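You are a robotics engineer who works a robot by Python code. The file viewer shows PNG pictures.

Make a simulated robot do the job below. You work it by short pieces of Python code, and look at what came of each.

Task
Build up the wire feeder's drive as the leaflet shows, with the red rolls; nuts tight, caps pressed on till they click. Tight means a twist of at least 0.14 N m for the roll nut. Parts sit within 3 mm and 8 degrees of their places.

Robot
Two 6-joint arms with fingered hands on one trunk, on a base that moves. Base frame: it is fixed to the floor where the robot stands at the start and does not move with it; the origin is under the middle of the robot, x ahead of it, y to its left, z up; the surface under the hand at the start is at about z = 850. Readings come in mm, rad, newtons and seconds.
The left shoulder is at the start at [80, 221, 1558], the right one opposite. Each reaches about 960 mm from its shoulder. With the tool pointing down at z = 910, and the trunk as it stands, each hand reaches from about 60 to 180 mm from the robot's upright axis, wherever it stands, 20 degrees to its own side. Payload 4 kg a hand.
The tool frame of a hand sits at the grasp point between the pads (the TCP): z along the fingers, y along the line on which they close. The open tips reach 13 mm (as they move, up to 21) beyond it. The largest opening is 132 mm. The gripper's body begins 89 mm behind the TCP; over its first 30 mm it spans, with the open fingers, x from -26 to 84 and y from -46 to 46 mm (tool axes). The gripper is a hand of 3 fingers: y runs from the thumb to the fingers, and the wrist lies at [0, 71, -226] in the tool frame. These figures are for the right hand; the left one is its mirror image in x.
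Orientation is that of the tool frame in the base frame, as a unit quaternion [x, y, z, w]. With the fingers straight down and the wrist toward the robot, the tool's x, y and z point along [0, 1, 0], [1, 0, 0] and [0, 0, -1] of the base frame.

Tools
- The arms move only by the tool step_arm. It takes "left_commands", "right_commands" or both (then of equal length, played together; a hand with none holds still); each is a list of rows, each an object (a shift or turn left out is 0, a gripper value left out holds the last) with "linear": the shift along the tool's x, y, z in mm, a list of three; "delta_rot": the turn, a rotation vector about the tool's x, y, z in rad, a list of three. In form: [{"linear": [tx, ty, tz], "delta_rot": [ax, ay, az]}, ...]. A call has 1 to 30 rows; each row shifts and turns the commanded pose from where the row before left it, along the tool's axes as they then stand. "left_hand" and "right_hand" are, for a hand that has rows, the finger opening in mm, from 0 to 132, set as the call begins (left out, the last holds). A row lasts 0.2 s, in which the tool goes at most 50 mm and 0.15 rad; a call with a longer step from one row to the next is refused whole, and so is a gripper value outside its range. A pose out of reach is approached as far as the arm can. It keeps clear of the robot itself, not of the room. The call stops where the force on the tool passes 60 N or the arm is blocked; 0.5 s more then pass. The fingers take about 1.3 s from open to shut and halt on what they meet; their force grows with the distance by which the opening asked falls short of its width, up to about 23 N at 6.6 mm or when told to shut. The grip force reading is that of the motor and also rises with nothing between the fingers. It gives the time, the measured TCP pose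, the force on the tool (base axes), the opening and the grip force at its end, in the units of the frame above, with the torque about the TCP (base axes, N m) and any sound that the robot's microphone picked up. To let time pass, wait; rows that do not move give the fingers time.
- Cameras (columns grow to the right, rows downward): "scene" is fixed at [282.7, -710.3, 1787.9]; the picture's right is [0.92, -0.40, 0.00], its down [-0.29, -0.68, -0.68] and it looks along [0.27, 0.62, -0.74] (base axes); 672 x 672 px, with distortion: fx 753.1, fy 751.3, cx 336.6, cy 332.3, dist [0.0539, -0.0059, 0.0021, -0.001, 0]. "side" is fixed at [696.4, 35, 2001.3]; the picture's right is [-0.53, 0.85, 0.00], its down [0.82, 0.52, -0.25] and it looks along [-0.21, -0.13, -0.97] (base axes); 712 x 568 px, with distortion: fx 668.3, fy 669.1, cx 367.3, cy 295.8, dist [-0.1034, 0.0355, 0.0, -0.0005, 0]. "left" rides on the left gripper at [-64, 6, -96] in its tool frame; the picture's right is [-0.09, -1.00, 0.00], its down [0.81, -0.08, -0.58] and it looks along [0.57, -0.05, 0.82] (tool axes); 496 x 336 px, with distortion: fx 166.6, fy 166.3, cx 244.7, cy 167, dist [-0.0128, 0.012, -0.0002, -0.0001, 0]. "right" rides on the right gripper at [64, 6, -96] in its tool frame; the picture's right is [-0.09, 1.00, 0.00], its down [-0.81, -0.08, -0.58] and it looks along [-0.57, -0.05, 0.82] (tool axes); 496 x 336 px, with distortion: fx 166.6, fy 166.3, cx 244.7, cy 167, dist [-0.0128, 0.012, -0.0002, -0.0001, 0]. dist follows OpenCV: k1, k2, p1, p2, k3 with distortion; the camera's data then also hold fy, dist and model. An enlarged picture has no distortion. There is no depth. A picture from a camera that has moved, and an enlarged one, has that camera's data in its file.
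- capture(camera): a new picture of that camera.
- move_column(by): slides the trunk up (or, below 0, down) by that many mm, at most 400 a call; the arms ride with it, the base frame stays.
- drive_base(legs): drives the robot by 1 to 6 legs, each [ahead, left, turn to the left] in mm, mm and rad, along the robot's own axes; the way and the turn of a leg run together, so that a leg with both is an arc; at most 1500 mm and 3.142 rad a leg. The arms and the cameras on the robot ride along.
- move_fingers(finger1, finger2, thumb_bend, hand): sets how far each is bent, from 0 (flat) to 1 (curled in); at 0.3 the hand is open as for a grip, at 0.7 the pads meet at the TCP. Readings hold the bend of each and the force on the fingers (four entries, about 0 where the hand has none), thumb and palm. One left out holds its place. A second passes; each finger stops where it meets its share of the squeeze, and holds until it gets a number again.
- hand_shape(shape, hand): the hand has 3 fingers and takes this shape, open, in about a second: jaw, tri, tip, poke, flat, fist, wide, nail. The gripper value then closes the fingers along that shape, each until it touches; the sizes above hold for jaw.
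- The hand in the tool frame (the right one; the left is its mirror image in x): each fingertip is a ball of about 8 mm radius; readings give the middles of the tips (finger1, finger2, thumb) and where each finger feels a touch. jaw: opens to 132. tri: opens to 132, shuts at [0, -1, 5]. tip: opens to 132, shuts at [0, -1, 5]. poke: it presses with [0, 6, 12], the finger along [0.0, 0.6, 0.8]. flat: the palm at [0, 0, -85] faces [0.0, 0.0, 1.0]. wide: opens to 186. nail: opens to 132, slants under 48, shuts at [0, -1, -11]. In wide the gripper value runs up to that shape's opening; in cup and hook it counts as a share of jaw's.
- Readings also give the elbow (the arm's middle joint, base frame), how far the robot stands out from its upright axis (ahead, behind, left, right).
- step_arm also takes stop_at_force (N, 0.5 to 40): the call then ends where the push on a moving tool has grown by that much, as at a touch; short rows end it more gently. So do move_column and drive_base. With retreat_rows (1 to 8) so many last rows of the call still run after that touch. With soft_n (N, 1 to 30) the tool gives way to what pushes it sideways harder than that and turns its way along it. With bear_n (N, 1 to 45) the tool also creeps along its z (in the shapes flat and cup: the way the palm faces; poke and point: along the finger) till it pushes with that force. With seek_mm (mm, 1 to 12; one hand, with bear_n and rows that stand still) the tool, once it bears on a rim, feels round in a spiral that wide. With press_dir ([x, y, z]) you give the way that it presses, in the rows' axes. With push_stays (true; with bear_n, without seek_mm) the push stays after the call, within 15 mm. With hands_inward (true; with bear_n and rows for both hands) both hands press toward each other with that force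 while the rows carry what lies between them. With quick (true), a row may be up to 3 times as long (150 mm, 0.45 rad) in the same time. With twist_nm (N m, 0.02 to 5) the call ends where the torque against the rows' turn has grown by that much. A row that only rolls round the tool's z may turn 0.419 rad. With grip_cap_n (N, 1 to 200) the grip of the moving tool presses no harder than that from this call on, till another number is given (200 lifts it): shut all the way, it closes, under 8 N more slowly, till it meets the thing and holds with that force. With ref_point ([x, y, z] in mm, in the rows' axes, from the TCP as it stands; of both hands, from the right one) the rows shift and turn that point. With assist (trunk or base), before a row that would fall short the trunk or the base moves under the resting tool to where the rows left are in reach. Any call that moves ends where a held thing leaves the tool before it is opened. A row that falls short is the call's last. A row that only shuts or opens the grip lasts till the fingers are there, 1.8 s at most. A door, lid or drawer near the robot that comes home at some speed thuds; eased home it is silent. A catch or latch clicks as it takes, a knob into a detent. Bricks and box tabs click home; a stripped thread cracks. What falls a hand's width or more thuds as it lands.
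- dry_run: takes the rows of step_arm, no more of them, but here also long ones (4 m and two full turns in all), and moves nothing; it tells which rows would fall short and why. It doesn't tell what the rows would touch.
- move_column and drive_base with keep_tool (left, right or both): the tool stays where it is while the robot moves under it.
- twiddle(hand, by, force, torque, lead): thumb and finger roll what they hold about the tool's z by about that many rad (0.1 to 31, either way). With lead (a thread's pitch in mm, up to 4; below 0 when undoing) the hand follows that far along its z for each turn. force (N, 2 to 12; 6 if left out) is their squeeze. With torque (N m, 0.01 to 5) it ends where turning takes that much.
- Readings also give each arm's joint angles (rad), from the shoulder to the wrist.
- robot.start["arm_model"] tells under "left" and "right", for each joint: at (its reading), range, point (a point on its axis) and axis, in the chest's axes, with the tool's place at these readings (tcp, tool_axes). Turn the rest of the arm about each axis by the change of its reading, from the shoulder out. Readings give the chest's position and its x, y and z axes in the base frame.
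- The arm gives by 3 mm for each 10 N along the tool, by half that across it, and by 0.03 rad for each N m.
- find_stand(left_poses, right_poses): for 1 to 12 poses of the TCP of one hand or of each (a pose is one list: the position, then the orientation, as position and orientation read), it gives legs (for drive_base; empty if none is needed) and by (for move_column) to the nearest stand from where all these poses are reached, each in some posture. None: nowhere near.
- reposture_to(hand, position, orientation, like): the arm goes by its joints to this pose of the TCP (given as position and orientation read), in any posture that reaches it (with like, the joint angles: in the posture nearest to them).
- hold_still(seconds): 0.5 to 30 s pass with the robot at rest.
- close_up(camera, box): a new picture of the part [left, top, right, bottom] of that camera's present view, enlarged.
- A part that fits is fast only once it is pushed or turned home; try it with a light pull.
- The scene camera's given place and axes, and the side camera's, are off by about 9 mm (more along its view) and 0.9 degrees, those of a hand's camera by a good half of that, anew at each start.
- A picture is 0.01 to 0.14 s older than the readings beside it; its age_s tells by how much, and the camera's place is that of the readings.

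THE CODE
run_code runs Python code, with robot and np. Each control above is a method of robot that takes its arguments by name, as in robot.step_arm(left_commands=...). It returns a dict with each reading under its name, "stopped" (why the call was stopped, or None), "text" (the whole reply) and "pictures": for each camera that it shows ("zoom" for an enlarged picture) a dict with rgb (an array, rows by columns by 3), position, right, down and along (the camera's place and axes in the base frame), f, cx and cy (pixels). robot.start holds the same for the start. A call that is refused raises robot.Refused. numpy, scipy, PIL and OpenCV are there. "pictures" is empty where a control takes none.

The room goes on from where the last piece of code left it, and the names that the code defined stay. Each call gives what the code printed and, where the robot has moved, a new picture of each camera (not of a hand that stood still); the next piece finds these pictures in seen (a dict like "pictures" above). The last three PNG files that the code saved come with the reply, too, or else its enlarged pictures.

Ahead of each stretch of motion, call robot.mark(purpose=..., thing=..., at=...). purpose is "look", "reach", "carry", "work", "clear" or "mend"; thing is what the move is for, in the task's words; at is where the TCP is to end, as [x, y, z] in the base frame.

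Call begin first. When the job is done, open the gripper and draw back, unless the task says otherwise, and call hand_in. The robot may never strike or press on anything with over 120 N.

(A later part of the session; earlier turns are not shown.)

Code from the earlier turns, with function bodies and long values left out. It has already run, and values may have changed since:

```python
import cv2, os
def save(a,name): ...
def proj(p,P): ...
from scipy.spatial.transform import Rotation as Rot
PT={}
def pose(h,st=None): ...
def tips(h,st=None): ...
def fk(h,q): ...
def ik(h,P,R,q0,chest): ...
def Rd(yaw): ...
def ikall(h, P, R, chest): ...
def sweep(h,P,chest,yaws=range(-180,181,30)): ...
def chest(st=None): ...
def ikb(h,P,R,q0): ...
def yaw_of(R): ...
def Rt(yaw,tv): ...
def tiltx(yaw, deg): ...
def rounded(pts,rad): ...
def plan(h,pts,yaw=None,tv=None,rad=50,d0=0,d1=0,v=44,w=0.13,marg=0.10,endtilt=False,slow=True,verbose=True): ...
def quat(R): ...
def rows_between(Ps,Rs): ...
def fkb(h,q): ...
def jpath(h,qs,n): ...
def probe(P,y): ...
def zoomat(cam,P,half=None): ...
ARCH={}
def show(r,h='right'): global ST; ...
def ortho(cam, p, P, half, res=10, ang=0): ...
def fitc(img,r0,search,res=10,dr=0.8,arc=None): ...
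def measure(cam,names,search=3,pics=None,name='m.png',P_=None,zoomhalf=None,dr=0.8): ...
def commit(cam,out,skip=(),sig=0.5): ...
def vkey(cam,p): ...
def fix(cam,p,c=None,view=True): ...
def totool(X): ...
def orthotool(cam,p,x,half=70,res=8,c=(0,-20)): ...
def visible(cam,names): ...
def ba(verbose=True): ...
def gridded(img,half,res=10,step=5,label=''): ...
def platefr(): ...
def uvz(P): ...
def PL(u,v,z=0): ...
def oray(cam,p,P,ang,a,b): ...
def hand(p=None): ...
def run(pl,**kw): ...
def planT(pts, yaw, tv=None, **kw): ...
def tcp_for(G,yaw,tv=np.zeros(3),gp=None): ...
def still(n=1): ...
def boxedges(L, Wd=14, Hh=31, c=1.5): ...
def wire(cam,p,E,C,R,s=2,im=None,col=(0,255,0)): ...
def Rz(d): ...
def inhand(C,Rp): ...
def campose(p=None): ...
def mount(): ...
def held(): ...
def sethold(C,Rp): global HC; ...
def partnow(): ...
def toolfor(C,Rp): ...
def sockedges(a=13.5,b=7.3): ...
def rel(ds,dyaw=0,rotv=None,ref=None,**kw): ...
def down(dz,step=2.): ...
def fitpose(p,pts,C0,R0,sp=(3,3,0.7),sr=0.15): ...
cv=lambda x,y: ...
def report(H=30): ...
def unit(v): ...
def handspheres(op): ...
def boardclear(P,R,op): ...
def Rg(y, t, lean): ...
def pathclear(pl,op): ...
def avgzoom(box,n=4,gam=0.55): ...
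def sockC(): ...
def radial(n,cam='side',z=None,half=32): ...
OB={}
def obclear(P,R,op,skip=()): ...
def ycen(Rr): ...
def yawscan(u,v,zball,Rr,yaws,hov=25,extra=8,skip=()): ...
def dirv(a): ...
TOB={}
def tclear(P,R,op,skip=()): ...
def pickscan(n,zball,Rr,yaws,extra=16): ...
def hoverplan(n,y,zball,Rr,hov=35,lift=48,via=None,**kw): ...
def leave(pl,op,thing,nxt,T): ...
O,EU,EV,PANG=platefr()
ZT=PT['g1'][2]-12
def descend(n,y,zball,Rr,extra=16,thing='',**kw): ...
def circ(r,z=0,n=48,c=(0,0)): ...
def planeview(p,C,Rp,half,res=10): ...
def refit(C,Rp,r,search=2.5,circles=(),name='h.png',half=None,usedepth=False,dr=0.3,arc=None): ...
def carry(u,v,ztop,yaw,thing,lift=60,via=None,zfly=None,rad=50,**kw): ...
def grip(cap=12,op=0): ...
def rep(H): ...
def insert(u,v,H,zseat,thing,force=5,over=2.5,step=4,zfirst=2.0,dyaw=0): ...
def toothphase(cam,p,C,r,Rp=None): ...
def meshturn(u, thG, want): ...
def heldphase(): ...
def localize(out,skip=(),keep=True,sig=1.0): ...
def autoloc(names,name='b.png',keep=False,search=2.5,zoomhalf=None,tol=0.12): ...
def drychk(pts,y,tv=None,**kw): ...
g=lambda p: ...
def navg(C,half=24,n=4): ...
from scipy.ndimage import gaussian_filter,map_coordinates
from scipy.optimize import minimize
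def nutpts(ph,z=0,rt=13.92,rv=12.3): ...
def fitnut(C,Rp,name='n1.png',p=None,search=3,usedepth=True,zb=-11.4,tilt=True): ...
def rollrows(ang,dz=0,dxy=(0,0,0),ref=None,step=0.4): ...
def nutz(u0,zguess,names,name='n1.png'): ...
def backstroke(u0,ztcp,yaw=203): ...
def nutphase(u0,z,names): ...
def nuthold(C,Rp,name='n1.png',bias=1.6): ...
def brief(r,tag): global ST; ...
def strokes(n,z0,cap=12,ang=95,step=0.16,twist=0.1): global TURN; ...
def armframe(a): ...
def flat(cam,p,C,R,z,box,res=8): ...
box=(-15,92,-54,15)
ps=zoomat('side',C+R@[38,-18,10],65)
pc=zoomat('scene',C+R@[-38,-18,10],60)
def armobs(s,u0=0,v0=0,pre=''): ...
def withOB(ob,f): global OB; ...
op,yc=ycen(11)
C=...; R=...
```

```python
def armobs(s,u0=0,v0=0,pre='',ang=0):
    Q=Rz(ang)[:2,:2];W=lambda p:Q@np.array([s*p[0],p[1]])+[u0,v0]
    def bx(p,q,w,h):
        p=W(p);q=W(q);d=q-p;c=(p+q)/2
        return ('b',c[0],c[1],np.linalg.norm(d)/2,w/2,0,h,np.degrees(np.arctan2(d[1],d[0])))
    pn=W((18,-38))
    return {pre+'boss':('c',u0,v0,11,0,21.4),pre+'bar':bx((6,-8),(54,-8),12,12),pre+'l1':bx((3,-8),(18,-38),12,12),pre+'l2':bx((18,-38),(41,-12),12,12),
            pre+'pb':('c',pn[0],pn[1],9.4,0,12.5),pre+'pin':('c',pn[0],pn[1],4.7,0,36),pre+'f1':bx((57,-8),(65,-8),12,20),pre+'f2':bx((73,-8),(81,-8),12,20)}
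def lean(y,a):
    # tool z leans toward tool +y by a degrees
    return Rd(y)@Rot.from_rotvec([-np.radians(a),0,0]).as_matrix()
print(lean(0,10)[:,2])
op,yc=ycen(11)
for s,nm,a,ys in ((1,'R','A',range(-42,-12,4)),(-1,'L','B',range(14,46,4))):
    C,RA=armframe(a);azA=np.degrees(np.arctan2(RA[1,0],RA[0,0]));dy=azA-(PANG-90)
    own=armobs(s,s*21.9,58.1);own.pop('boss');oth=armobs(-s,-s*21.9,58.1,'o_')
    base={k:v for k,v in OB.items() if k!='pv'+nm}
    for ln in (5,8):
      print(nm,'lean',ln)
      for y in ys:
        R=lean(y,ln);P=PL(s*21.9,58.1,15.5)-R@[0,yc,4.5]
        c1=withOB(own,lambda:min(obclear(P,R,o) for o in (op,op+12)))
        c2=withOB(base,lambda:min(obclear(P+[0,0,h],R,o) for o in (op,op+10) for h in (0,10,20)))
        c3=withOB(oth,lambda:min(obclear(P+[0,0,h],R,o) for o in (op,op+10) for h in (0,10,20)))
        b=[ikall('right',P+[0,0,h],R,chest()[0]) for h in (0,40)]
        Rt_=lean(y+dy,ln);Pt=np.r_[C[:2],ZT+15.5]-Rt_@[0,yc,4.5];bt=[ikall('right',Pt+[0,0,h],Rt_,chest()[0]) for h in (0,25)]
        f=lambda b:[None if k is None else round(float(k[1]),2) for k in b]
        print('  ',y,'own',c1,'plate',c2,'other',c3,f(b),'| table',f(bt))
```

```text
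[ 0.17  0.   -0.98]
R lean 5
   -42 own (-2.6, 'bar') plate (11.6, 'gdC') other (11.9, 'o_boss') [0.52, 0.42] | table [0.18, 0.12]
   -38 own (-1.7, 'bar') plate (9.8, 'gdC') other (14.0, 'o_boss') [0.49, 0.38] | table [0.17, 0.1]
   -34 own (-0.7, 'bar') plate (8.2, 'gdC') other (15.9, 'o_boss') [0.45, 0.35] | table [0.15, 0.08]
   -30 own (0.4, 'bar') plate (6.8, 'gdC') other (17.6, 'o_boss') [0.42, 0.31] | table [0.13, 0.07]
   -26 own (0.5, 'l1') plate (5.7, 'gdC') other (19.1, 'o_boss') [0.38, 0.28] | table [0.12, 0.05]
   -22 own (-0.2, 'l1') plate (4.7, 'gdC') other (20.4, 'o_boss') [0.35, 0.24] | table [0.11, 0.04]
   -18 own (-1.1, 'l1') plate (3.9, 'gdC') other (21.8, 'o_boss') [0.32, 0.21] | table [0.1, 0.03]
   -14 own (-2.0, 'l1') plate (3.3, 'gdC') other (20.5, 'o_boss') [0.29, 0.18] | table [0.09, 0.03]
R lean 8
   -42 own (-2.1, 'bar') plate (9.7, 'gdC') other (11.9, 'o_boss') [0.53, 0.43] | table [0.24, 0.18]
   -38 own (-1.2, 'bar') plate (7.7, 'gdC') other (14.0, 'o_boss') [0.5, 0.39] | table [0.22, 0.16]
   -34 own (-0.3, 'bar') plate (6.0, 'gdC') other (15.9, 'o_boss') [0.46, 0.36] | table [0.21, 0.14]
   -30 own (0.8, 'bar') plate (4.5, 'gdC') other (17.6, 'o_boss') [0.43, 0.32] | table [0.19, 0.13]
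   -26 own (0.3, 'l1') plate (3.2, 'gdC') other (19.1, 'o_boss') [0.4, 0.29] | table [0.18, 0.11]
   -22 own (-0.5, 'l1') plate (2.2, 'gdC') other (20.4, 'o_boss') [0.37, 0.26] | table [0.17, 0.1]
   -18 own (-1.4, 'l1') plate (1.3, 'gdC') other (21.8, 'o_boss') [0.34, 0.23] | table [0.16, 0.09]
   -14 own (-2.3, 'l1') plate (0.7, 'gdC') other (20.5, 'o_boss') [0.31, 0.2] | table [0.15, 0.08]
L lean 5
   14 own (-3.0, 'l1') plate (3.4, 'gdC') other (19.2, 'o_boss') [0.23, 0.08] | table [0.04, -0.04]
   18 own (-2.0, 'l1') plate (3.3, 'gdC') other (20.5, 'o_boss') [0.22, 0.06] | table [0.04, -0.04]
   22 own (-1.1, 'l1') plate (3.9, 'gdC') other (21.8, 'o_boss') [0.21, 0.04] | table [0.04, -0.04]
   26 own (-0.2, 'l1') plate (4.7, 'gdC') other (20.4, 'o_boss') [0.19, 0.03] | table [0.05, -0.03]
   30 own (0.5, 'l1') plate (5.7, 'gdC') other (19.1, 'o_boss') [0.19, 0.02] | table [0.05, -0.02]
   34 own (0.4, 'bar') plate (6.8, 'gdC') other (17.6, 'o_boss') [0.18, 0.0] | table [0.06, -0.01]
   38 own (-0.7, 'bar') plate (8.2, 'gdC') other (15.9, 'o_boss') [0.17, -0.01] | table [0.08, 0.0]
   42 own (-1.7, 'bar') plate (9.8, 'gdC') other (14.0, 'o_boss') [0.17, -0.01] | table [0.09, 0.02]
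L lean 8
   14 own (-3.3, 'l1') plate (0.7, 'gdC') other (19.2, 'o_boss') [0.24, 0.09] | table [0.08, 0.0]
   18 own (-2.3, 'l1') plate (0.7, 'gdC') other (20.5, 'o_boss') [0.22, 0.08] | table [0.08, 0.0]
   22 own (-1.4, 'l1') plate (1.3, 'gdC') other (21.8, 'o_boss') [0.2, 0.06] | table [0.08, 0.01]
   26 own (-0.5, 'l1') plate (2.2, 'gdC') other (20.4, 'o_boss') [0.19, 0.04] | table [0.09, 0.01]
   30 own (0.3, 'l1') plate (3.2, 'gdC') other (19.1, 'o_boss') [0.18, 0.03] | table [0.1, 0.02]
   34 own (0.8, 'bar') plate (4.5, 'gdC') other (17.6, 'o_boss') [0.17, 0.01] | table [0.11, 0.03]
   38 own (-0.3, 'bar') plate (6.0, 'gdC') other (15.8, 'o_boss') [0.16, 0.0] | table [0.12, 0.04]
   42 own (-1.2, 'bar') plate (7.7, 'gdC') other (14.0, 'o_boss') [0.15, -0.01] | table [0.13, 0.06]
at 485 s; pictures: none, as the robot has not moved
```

```python
def goplan(T,R,yaw,hov=30,lift=45,via=None,top=45,**kw):
    y,tv=yaw_of(R);y+=360*round((yaw-y)/360);H0=hand()[0]
    pts=[H0+[0,0,lift]]+(via or [])+[T+[0,0,hov+top],T+[0,0,hov]]
    kw.setdefault('d0',30);kw.setdefault('d1',25)
    return planT(pts,y,tv,**kw)
def dry(pl): 
    print(len(pl['rows']),robot.dry_run(right_commands=pl['rows'][:30])['text'].split('\n')[0][:250])
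def allclear(pl,op,skipOB=(),skipT=()):
    Z=list(zip(pl['Ps'],pl['Rs']))
    print('clear: plate',min(obclear(P,R,op,skipOB) for P,R in Z),'table',min(tclear(P,R,op,skipT) for P,R in Z))
CA,RA=armframe('A');dyA=np.degrees(np.arctan2(RA[1,0],RA[0,0]))-(PANG-90);yA=-28+dyA
Rg=lean(yA,5);TA=np.r_[CA[:2],ZT+15.5]-Rg@[0,1.5,4.5];print(yA,TA)
pl=goplan(TA,Rg,yA,hov=26,lift=40,via=[[500,-20,975]],top=30,marg=0.06,endtilt=True)
dry(pl);allclear(pl,30,('nutR',),('aA',))
print([(tuple(int(a) for a in P),int(yaw_of(R)[0]),int(np.degrees(np.arccos(-R[2,2])))) for P,R in zip(pl['Ps'],pl['Rs'])])
```

```text
-11.653574742087017 [ 446.11 -172.21  871.78]
plan right: 27 rows, L 406, tilt max 20 deg, worst margin (np.float64(0.06), 5, 13), ik err 0.0, q end [-0.17 -0.49  0.    1.86  0.23 -1.87  0.37]
27 every row is in reach
clear: plate (9.1, 'rollR') table (35.4, 'plate')
[((508, 165, 970), 159, 0), ((508, 165, 989), 159, 0), ((508, 153, 1003), 155, 0), ((507, 138, 1004), 148, 1), ((506, 124, 1002), 141, 3), ((506, 110, 1000), 134, 7), ((505, 97, 997), 128, 10), ((505, 84, 995), 121, 13), ((504, 70, 992), 114, 16), ((503, 56, 989), 107, 18), ((503, 42, 986), 100, 19), ((502, 27, 984), 92, 20), ((501, 12, 981), 85, 21), ((499, -1, 977), 77, 21), ((497, -16, 974), 70, 21), ((494, -30, 970), 63, 21), ((490, -44, 966), 55, 22), ((486, -58, 962), 48, 21), ((481, -72, 958), 40, 21), ((476, -86, 954), 33, 20), ((472, -100, 950), 26, 19), ((467, -113, 945), 18, 18), ((462, -127, 941), 11, 16), ((457, -140, 937), 4, 15), ((453, -153, 931), -2, 13), ((448, -165, 923), -10, 12), ((446, -171, 908), -11, 9), ((446, -171, 897), -11, 8)]
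at 485 s; pictures: scene, side
```

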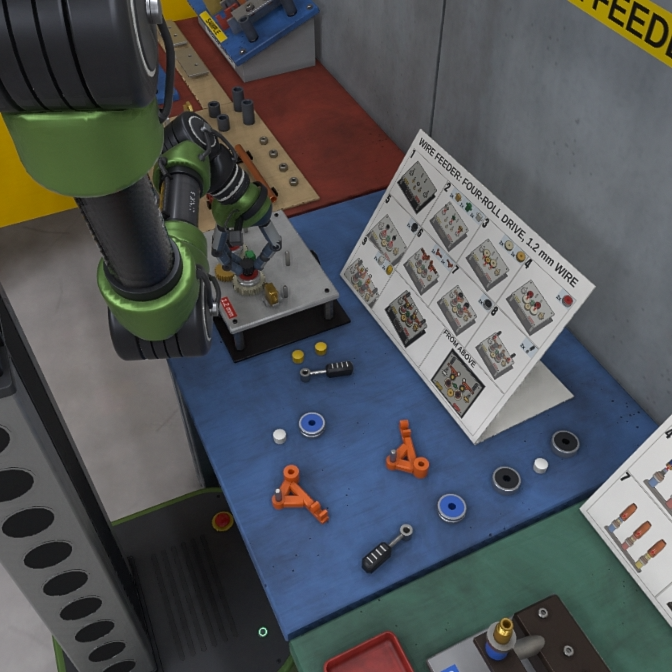

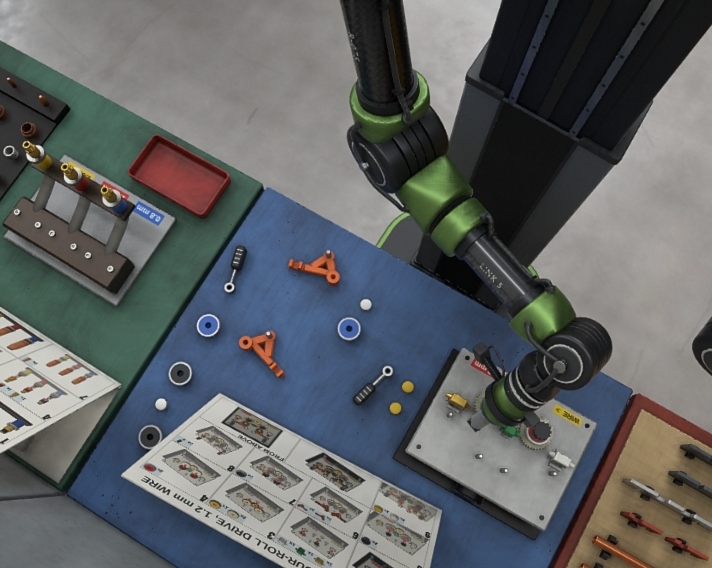

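```python
leave(pl,31,'roll nut','pressure arm',TA)
m=measure('right',['aA_piv','aA_pin','wc1','blue1'],4,name='b.png',dr=0.3)
p=zoomat('scene',PL(0,-10,25),80);save((255*(p['rgb']/255)**0.8).astype(np.uint8),'s1.png')
```

```text
t 486.1 stopped: None | P [508.4 165.9 971. ] yaw 159.4 tilt [0.28 0.61 0.  ] | F [1.1, 0.0, 0.1] T [0.0, 0.03, -0.03] | open 30.0 grip 0.0
   tips [[12.1, 22.9, 5.8], [-11.3, 23.5, 4.6], [-0.2, -24.1, 3.7]] ff [0.0, 0.0, 0.0, 0.0, 0.1, 0.0] q [-1.234, 0.136, 0.0, 1.487, -0.686, -1.623, -1.585]
   >> right joints allow a turn about the tool's z of: [0.698, -1.222]
t 492.7 stopped: None | P [ 444.3 -171.   896.3] yaw -12.1 tilt [ 0.19 -8.99  0.  ] | F [0.5, 0.3, 1.0] T [0.01, 0.01, 0.01] | open 30.2 grip 0.1
   tips [[12.1, 22.9, 5.8], [-11.3, 23.5, 4.6], [-0.2, -24.1, 3.7]] ff [0.0, 0.0, 0.0, 0.0, 0.1, 0.0] q [-0.188, -0.504, 0.0, 1.868, 0.241, -1.855, 0.396]
   >> right joints allow a turn about the tool's z of: [2.269, -3.491]
at 493 s; pictures: scene, right, side, b.png, s1.png
```

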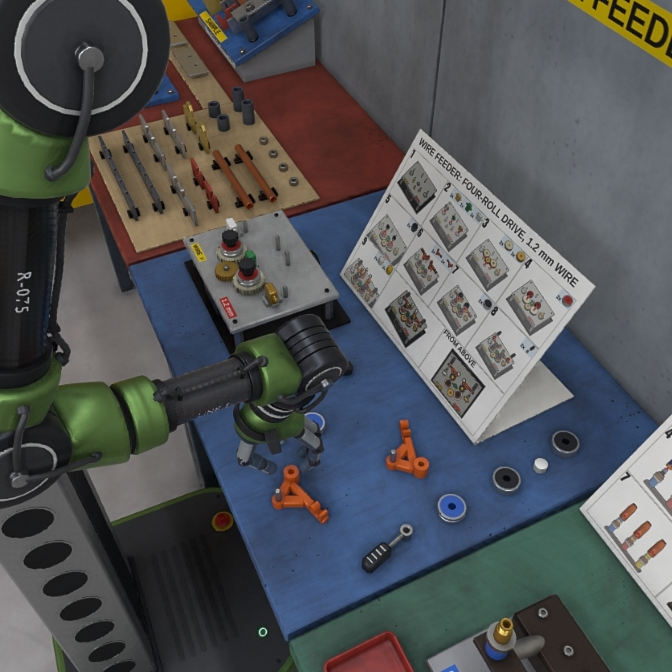

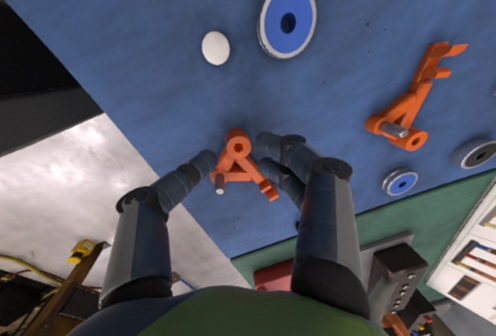

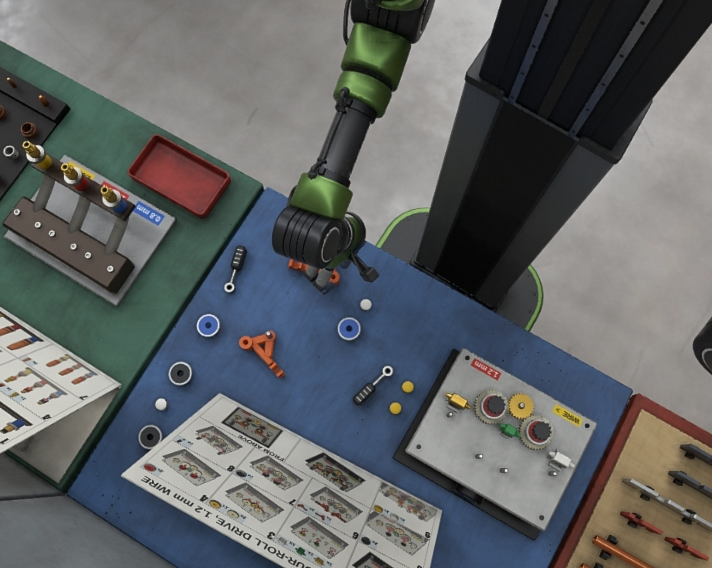

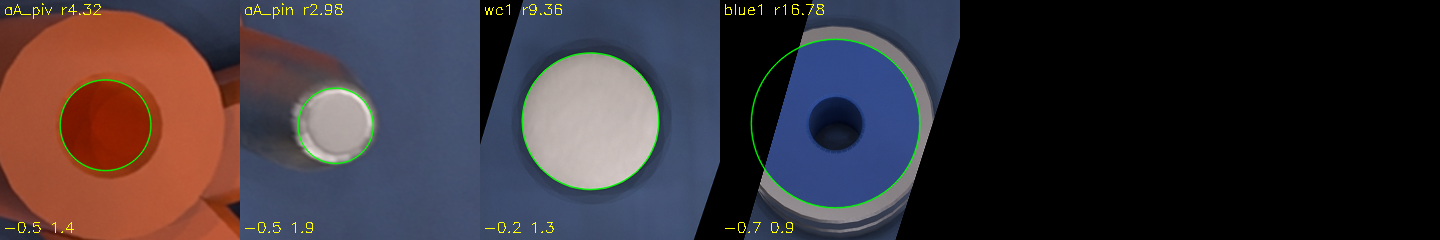

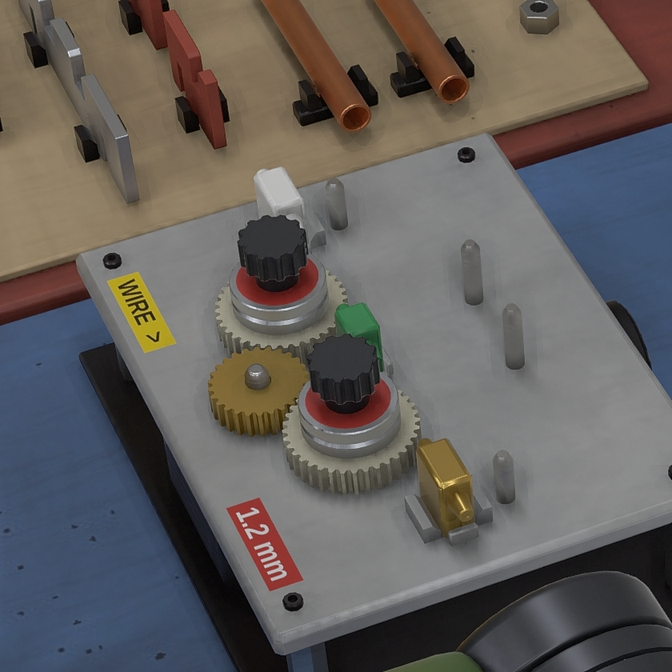

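```python
localize(m,skip=['aA_pin'],keep=False)
def poly(P,closed=True):
    P=np.array(P,float);return np.stack([P,np.roll(P,-1,0)],1) if closed else np.stack([P[:-1],P[1:]],1)
def armwire(s,full=True):
    E=[circ(11,21.4),circ(4.35,20.8,n=24),circ(2.45,35.9,n=16,c=(18,-38)),
       poly([[58.5,-2,19.5],[62.5,-2,19.5],[62.5,-14,19.5],[58.5,-14,19.5]]),poly([[76.5,-2,19.5],[80.5,-2,19.5],[80.5,-14,19.5],[76.5,-14,19.5]])]
    if full: E+=[circ(11,0),circ(9.4,12.5,c=(18,-38)),poly([[11,-3.8,12],[53,-3.8,12],[53,-12.2,12],[11,-12.2,12]])]
    return np.concatenate(E)*[s,1,1]
p=zoomat('right',CA+RA@[35,-15,15],60)
save(wire('right',p,armwire(1),CA,RA,2),'a.png')
print(hand()[0]-TA)
```

```text
dropped wc1
view [ 0.76  0.87 -0.11 -0.49  0.72 -0.34] resid {'aA_piv': 0.5, 'blue1': 0.2}
[-2.14  1.29 25.05]
at 493 s; pictures: a.png
```

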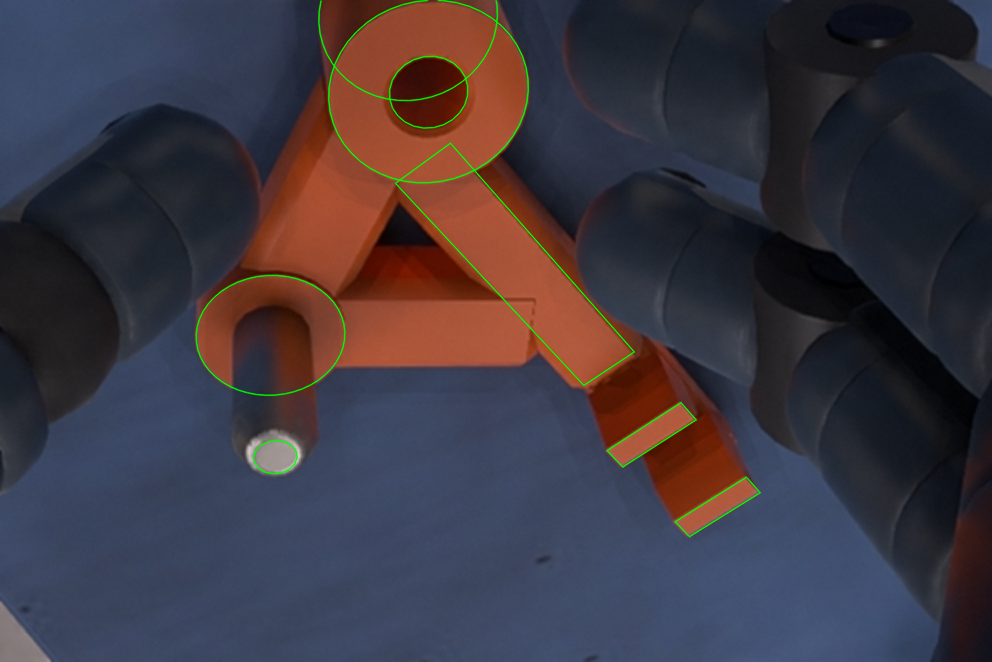

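```python
def fitedges(p,E,C,R,free=(1,1,1,1,1,1),sig=(3,1.5,0.8),prior=(3,3,3,.1,.1,.1),verbose=True):
    q=fix('right',p);g=(p['rgb'].astype(float)/255)**0.6
    S=np.concatenate([E[:,0]*t+E[:,1]*(1-t) for t in (0.25,0.75)]);Tn=np.concatenate([E[:,1]-E[:,0]]*2);L=np.linalg.norm(Tn,axis=1)
    S2=[];T2=[]
    for e in E:
        n=max(1,int(np.linalg.norm(e[1]-e[0])/0.7))
        for t in (np.arange(n)+.5)/n: S2.append(e[0]*(1-t)+e[1]*t);T2.append((e[1]-e[0])/np.linalg.norm(e[1]-e[0]))
    S=np.array(S2);Tn=np.array(T2);free=np.array(free,float)
    def ps(x): return C+x[:3],Rot.from_rotvec(x[3:]/30).as_matrix()@R
    def f(x,GX,GY):
        x=x*free;c,r=ps(x);uv=proj(q,c+S@r.T)-.5;t=proj(q,c+(S+0.1*Tn)@r.T)-.5-uv;t/=np.linalg.norm(t,axis=1)[:,None]
        m=np.sqrt(sum((map_coordinates(GX[k],[uv[:,1],uv[:,0]],order=1)*t[:,1]-map_coordinates(GY[k],[uv[:,1],uv[:,0]],order=1)*t[:,0])**2 for k in range(3)))
        return -np.sqrt(m).mean()*(1-0.01*np.sum((np.r_[x[:3],x[3:]/30]/prior)**2))
    x=np.zeros(6)
    for s in sig:
        GX=[gaussian_filter(g[...,k],s,order=(0,1)) for k in range(3)];GY=[gaussian_filter(g[...,k],s,order=(1,0)) for k in range(3)]
        x=minimize(f,x,args=(GX,GY),method='Powell',options=dict(xtol=1e-2,ftol=1e-5,direc=np.eye(6)*0.1*s)).x*free
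    c,r=ps(x)
    if verbose: print('fit shift',x[:3].round(2),'turn',np.degrees(x[3:]/30).round(2),'axis',np.degrees(r[:2,2]).round(1))
    return c,r
c,r=fitedges(p,armwire(1,False),CA,RA)
robot.mark(purpose='reach',thing='pressure arm',at=list(TA))
y,tv=yaw_of(Rg)
run(planT([TA+[0,0,17],TA],y,tv,d1=14,v=10,marg=0.03),stop_at_force=2,right_hand=27)
autoloc(['aA_piv'],name=None)
p=zoomat('right',CA+RA@[28,-15,15],60)
c,r=fitedges(p,armwire(1,False),CA,RA);save(wire('right',p,armwire(1),c,r,2),'a.png')
H,RH=hand();print('boss in tool',RH.T@(CA+[0,0,15.5]-H),RH.T@(c+15.5*r[:,2]-H))
```

```text
fit shift [-0.11  0.16  0.37] turn [ 0.39  0.29 -0.1 ] axis [ 0.3 -0.4]
plan right: 3 rows, L 25, tilt max 0 deg, worst margin (np.float64(0.11), 5, 1), ik err 0.0, q end [-0.18 -0.43  0.    1.73  0.23 -1.88  0.38]
t 494.2 stopped: None | P [ 445.9 -171.   871.1] yaw -12.0 tilt [-0.9  -4.71 -0.  ] | F [-0.2, -0.2, 0.6] T [-0.01, 0.03, 0.01] | open 28.7 grip 0.0
   tips [[12.4, 22.2, 5.3], [-11.8, 20.5, 5.3], [0.0, -23.3, 4.6]] ff [0.0, 0.0, 0.0, 0.1, 0.0, 0.0] q [-0.182, -0.431, 0.0, 1.737, 0.236, -1.876, 0.394]
   >> right joints allow a turn about the tool's z of: [2.269, -3.491]
view [ 0.13 -0.08  0.    0.06  0.1   0.01] resid {'aA_piv': 0.0}
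fit shift [-0.13 -0.24 -0.35] turn [ 0.74 -0.04  0.07] axis [-0.  -0.7]
boss in tool [1.52 1.84 3.29] [1.06 1.76 3.63]
at 494 s; pictures: scene, right, side, a.png
```

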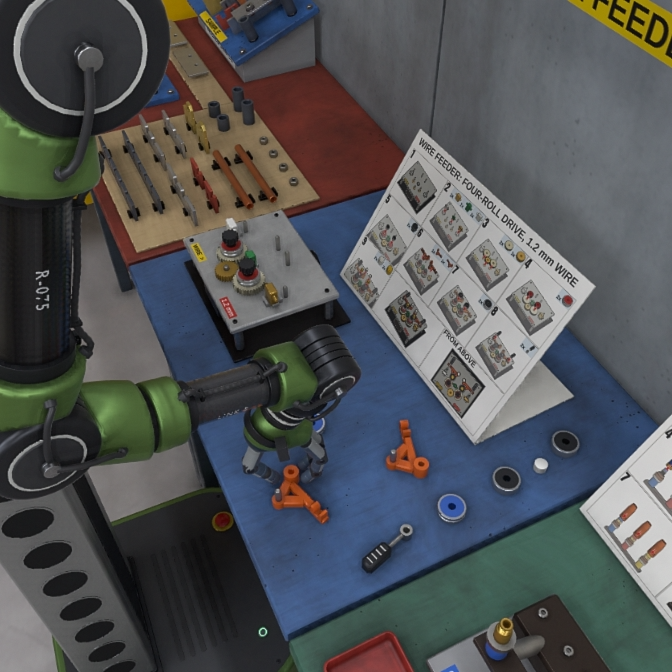

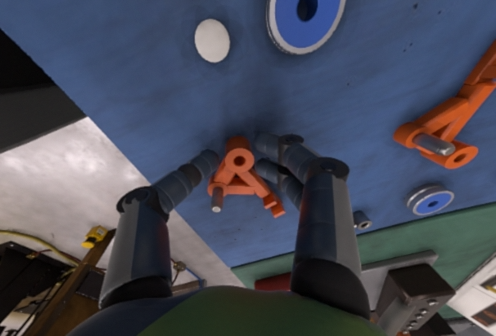

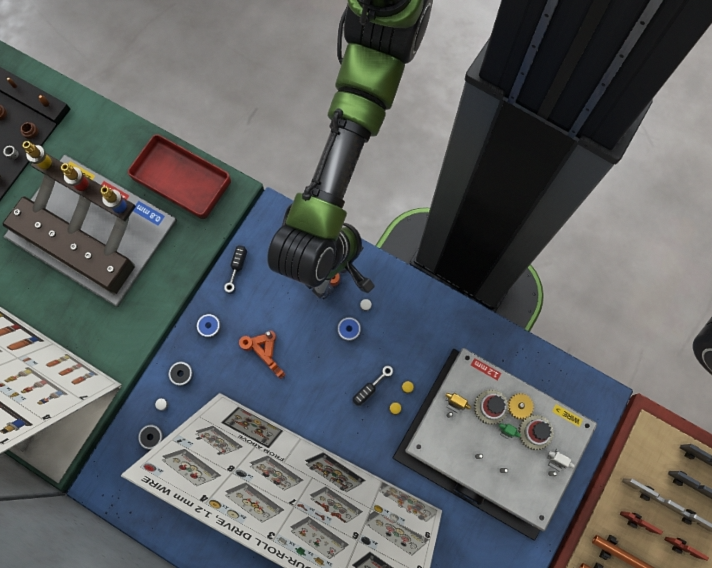

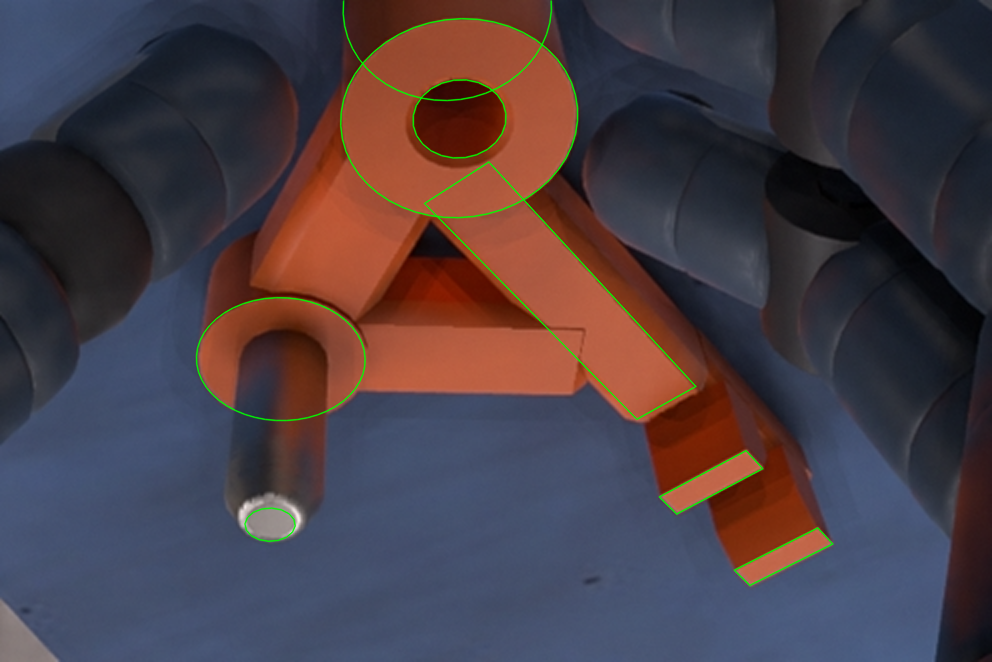

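```python
rel([RH@[1.2,0,0]+[0,0,1.6]],right_hand=24)
grip(14)
def armfit(s,c,r,name='a.png',half=60):
    p=zoomat('right',c+r@[28*s,-15,15],half)
    c,r=fitedges(p,armwire(s,False),c,r,sig=(5,3,1.5,0.8));
    if name: save(wire('right',p,armwire(s),c,r,2),name)
    return c,r
c,r=armfit(1,CA,RA);sethold(c,r)
```

```text
t 495.0 stopped: None | P [ 446.2 -172.2  872.3] yaw -12.0 tilt [-0.9  -4.71 -0.  ] | F [-0.6, -0.2, -0.8] T [0.01, 0.03, -0.03] | open 22.4 grip 0.0
   tips [[12.1, 16.9, 4.5], [-12.2, 17.1, 3.7], [-0.1, -18.2, 3.6]] ff [0.0, 0.1, 0.0, 0.1, 0.2, 0.0] q [-0.185, -0.431, 0.0, 1.744, 0.237, -1.88, 0.4]
   >> right joints allow a turn about the tool's z of: [2.269, -3.491]
t 496.4 stopped: None | P [ 446.3 -172.3  872.1] yaw -12.0 tilt [-0.9  -4.71 -0.  ] | F [0.1, 0.6, 0.2] T [-0.01, 0.03, 0.01] | open 14.3 grip 13.9
   tips [[11.8, 9.0, 5.1], [-12.0, 11.2, 4.7], [-0.1, -18.2, 3.6]] ff [5.6, 6.6, 0.0, 0.0, 11.2, 0.0] q [-0.185, -0.431, 0.0, 1.742, 0.237, -1.88, 0.4]
   >> right_touch: [[6.9, 5.7, 4.6], [-7.9, 5.9, 3.9], [0.3, -11.2, 3.1]] | right joints allow a turn about the tool's z of: [2.269, -3.491]
fit shift [-2.56  1.12  1.04] turn [ 0.69  0.46 -0.16] axis [ 0.5 -0.7]
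at 496 s; pictures: scene, right, side, a.png
```

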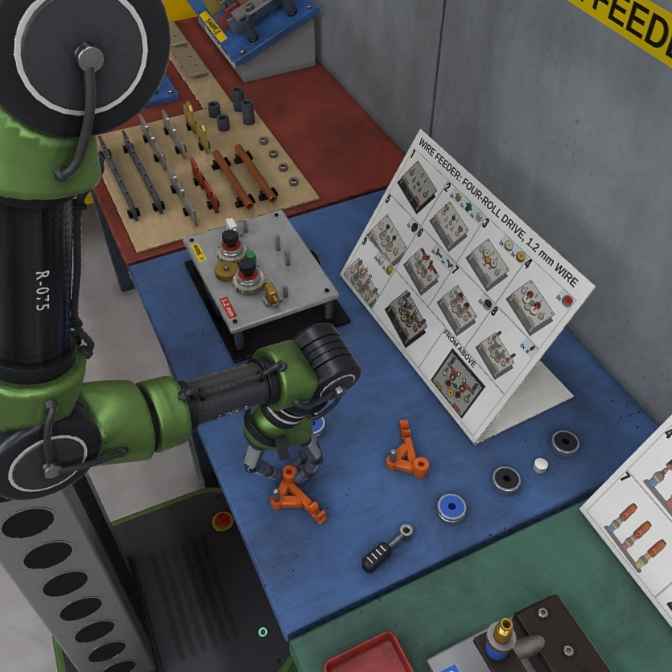

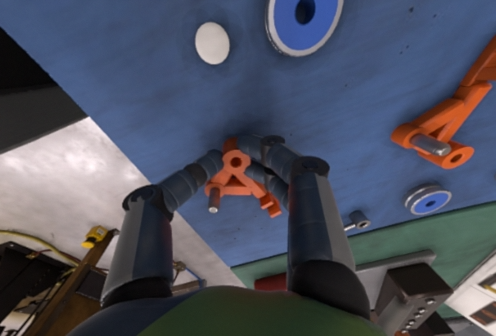

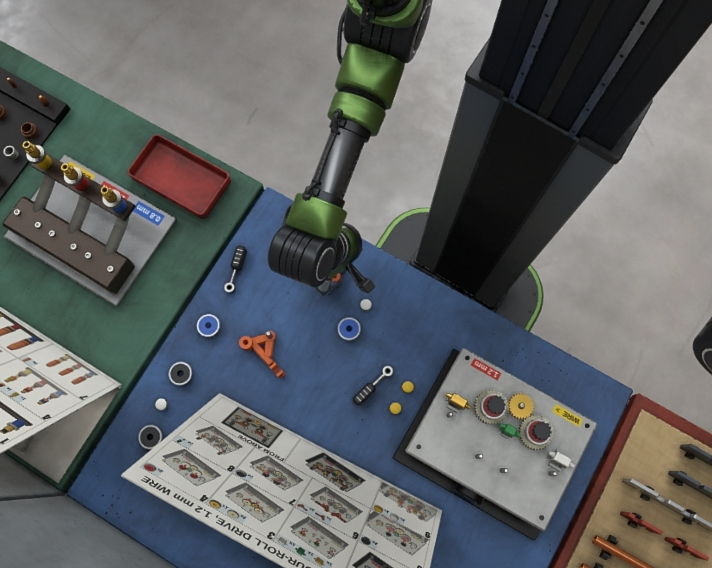

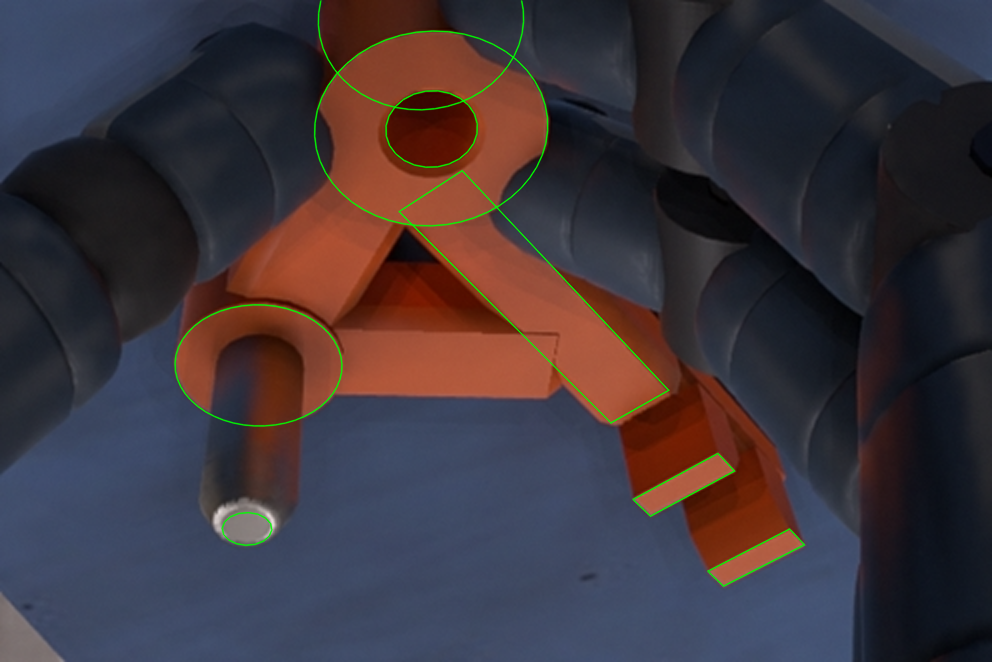

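```python
def armclear(pl,s,skip=()):
    # points of the held arm against the plate's parts and the table
    c0,r0=held();pts=[]
    for x,y in [(0,0),(18,-38),(9,-20),(30,-25),(20,-8),(40,-8),(60,-8),(76,-8)]: pts.append([s*x,y,6,10 if (x,y) in [(0,0),(18,-38)] else 7.5])
    pts=np.array(pts,float);out=[]
    off=pose('right')[0]-hand()[0]
    for P,R in zip(pl['Ps'],pl['Rs']):
        W=P-off+(c0+pts[:,:3]@r0.T)@R.T;U=np.array([uvz(w) for w in W]);best=(99,'')
        for n,o in OB.items():
            if n in skip: continue
            if o[0]=='c': dr=np.hypot(U[:,0]-o[1],U[:,1]-o[2])-o[3]-pts[:,3];z1=o[5]
            else:
                a=np.radians(o[7]);du,dv=U[:,0]-o[1],U[:,1]-o[2];x=du*np.cos(a)+dv*np.sin(a);y=-du*np.sin(a)+dv*np.cos(a)
                dr=np.hypot(np.maximum(abs(x)-o[3],0),np.maximum(abs(y)-o[4],0))-pts[:,3];z1=o[6]
            d=np.maximum(dr,U[:,2]-6-z1).min()
            if d<best[0]: best=(round(float(d),1),n)
        out.append((int(W[:,2].min()-6-ZT),best))
    print(out)
def carryto(C,Rp,yaw,thing,lift=70,via=None,top=18,**kw):
    T,y,tv=toolfor(C,Rp);y+=360*round((yaw-y)/360);H0=hand()[0]
    kw.setdefault('d0',30);kw.setdefault('d1',25)
    pl=planT([H0+[0,0,lift]]+(via or [])+[T+[0,0,top],T],y,tv,**kw);pl['T']=T;print('target',T,y,np.degrees(tv));return pl
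RPL=lambda a=0:Rz(PANG-90+a)
pl=carryto(PL(21.9,58.1,36.5),RPL(2.5),-25,'pressure arm',lift=70,via=[[535,40,992]],top=16,marg=0.06)
dry(pl);allclear(pl,15,(),('aA',));armclear(pl,1)
```

```text
plan right: 13 rows, L 457, tilt max 6 deg, worst margin (np.float64(0.06), 5, 2), ik err 0.0, q end [-0.86  0.35  0.    1.22  0.59 -1.73  1.36]
target [585.   186.88 979.09] -25.584068754206925 [-2.9  -4.56 -0.  ]
13 every row is in reach
clear: plate (13.8, 'pvR') table (41.5, 'plate')
[(0, (99, '')), (17, (99, '')), (48, (99, '')), (73, (99, '')), (82, (99, '')), (91, (99, '')), (100, (99, '')), (109, (66.3, 'nzR')), (115, (28.0, 'nzR')), (119, (20.2, 'gdR')), (121, (21.4, 'gdR')), (121, (15.5, 'nutR')), (116, (16.1, 'pvR')), (106, (5.8, 'pvR'))]
at 496 s; pictures: scene, side
```

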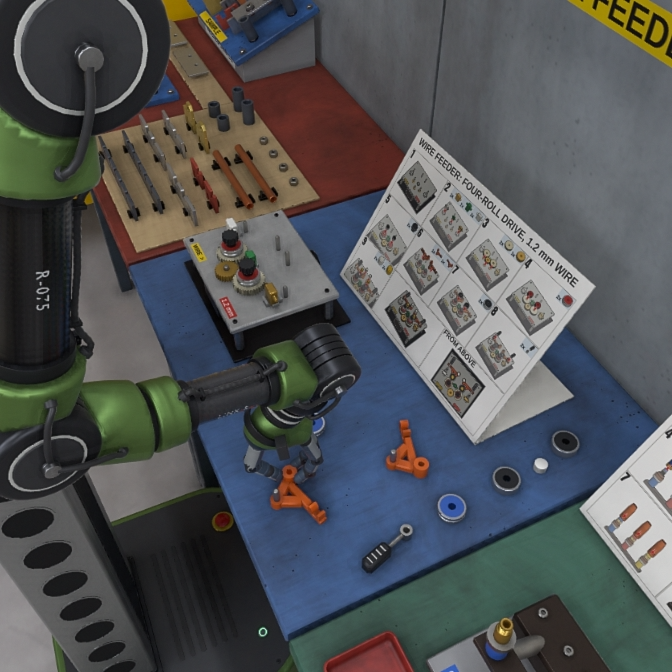

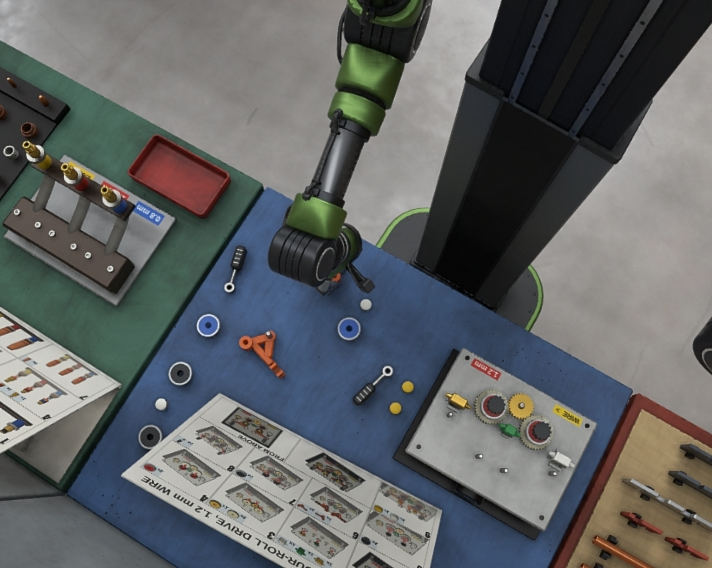

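```python
robot.mark(purpose='carry',thing='pressure arm',at=list(pl['T']));TOB.pop('aA',None)
run(pl)
m=measure('right',['pvL','tpL','tpR','shP','sBR','sBL'],3,name='b.png',dr=0.3)
c,r=partnow();c,r=armfit(1,c,r)
```

```text
t 500.2 stopped: None | P [584.  186.8 977.5] yaw -25.1 tilt [-2.9  -4.83 -0.  ] | F [0.2, -0.1, -0.7] T [0.04, 0.01, 0.0] | open 13.3 grip 14.2
   tips [[11.8, 9.0, 5.1], [-11.6, 10.2, 4.5], [-0.1, -18.2, 3.6]] ff [5.9, 7.2, 0.0, 0.0, 11.2, 0.0] q [-0.869, 0.347, 0.0, 1.236, 0.585, -1.733, 1.365]
   >> right_touch: [[7.1, 4.4, 5.4], [-7.3, 6.8, 3.0], [1.4, -11.9, 4.3]] | right joints allow a turn about the tool's z of: [1.571, -0.524]
fit shift [ 0.53  0.27 -1.55] turn [ 3.31 -2.64 -0.95] axis [-2.7 -3.1]
at 500 s; pictures: scene, right, side, b.png, a.png
```

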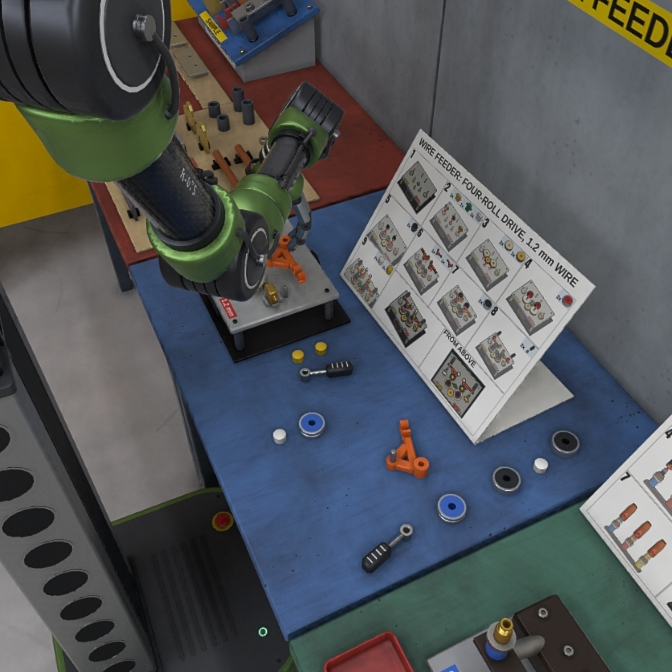

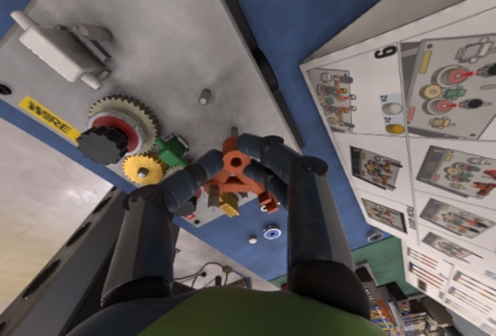

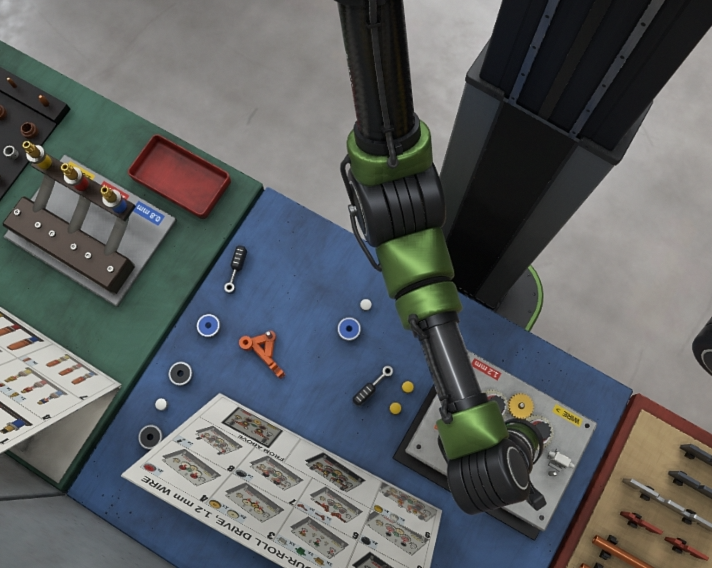

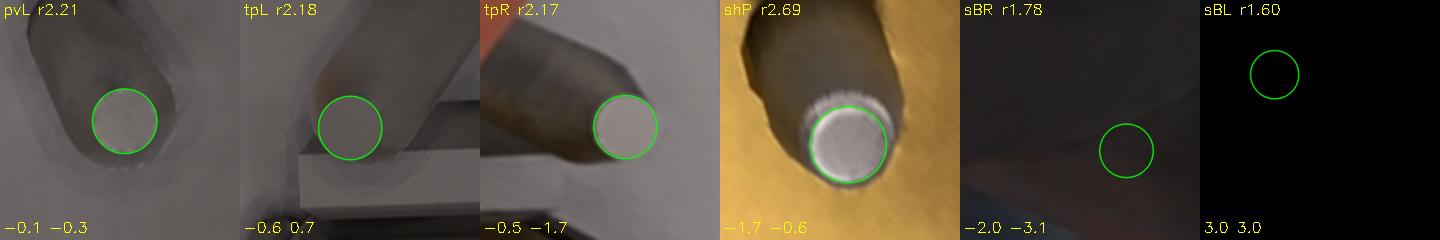

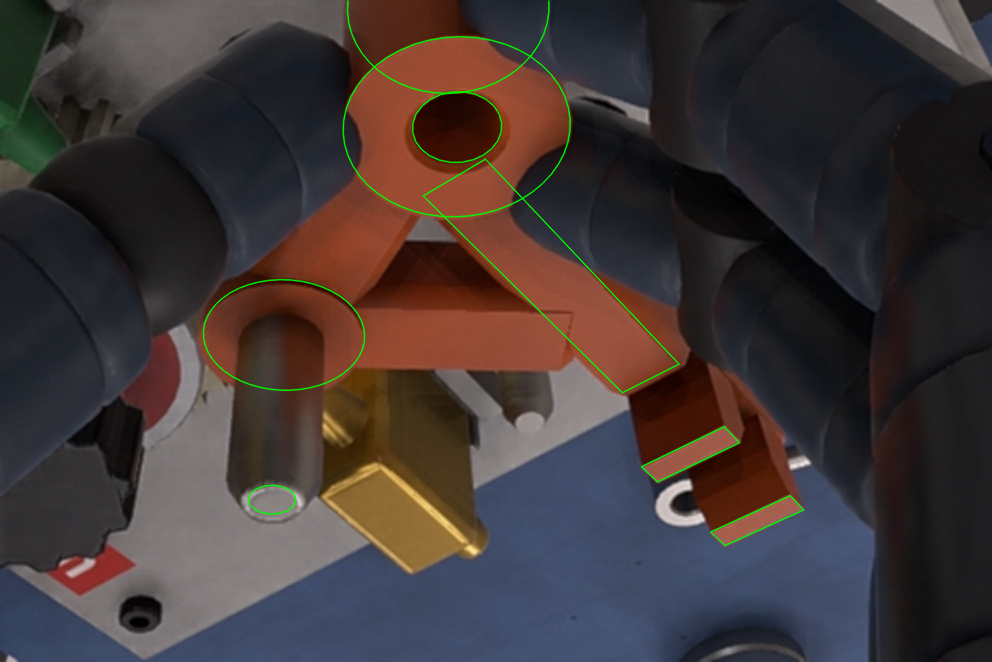

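```python
localize(m,skip=['shP','sBR','sBL'],keep=False)
def fitmulti(views,C,R,sig=(5,3,1.5,0.8),prior=(3,3,3,.15,.15,.15),free=(1,1,1,1,1,1),verbose=True):
    V=[]
    for cam,p,E in views:
        S2=[];T2=[]
        for e in E:
            n=max(1,int(np.linalg.norm(e[1]-e[0])/0.7))
            for t in (np.arange(n)+.5)/n: S2.append(e[0]*(1-t)+e[1]*t);T2.append((e[1]-e[0])/np.linalg.norm(e[1]-e[0]))
        V.append((fix(cam,p),(p['rgb'].astype(float)/255)**0.6,np.array(S2),np.array(T2)))
    free=np.array(free,float)
    def ps(x): return C+x[:3],Rot.from_rotvec(x[3:]/30).as_matrix()@R
    def f(x,G):
        x=x*free;c,r=ps(x);tot=0
        for (q,g,S,Tn),(GX,GY) in zip(V,G):
            uv=proj(q,c+S@r.T)-.5;t=proj(q,c+(S+0.1*Tn)@r.T)-.5-uv;t/=np.linalg.norm(t,axis=1)[:,None]
            m=np.sqrt(sum((map_coordinates(GX[k],[uv[:,1],uv[:,0]],order=1)*t[:,1]-map_coordinates(GY[k],[uv[:,1],uv[:,0]],order=1)*t[:,0])**2 for k in range(3)))
            tot+=np.sqrt(m).mean()
        return -tot*(1-0.01*np.sum((np.r_[x[:3],x[3:]/30]/prior)**2))
    x=np.zeros(6)
    for s in sig:
        G=[([gaussian_filter(g[...,k],s,order=(0,1)) for k in range(3)],[gaussian_filter(g[...,k],s,order=(1,0)) for k in range(3)]) for q,g,S,Tn in V]
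        x=minimize(f,x,args=(G,),method='Nelder-Mead',options=dict(initial_simplex=x+np.vstack([np.zeros(6),np.eye(6)*0.2*s]),xatol=5e-3,fatol=1e-7,maxfev=900)).x*free
    c,r=ps(x)
    if verbose: print('fit shift',x[:3].round(2),'turn',np.degrees(x[3:]/30).round(2),'axis',np.degrees(r[:2,2]).round(1))
    return c,r
def armfit2(s,c,r,cams=('right','scene'),name='a.png'):
    vs=[]
    for cam in cams:
        p=zoomat(cam,c+r@[30*s,-15,15],62 if cam=='right' else 52)
        vs.append((cam,p,np.concatenate([armwire(s,False),circ(9.4,12.5,c=(18*s,-38)),circ(2.45,35.9,n=16,c=(18*s,-38))])))
    c,r=fitmulti(vs,c,r)
    ims=[wire(cam,p,armwire(s),c,r,2 if cam=='right' else 1) for cam,p,E in vs];h=min(i.shape[0] for i in ims)
    if name: save(np.hstack([i[:h] for i in ims]),name)
    return c,r
def reparm(c,r):
    az=(np.degrees(np.arctan2(r[1,0],r[0,0]))-(PANG-90)+180)%360-180
    print('bore bottom',uvz(c),'top',uvz(c+21.4*r[:,2]),'angle %.1f'%az,'lean (u,v)',np.degrees([r[:,2]@EU,r[:,2]@EV]).round(1));return az
c,r=partnow();c,r=armfit2(1,c,r);reparm(c,r)
```

```text
view [-0.51 -0.9   1.55  0.04  0.24 -0.05] resid {'pvL': 0.5, 'tpL': 0.2, 'tpR': 0.0}
fit shift [1.2  1.35 0.09] turn [ 4.06 -3.17 -1.23] axis [-3.3 -3.9]
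bore bottom [21.57 57.32 36.3 ] top [22.97 56.05 57.61] angle 1.8 lean (u,v) [ 3.8 -3.4]
at 500 s; pictures: a.png
```

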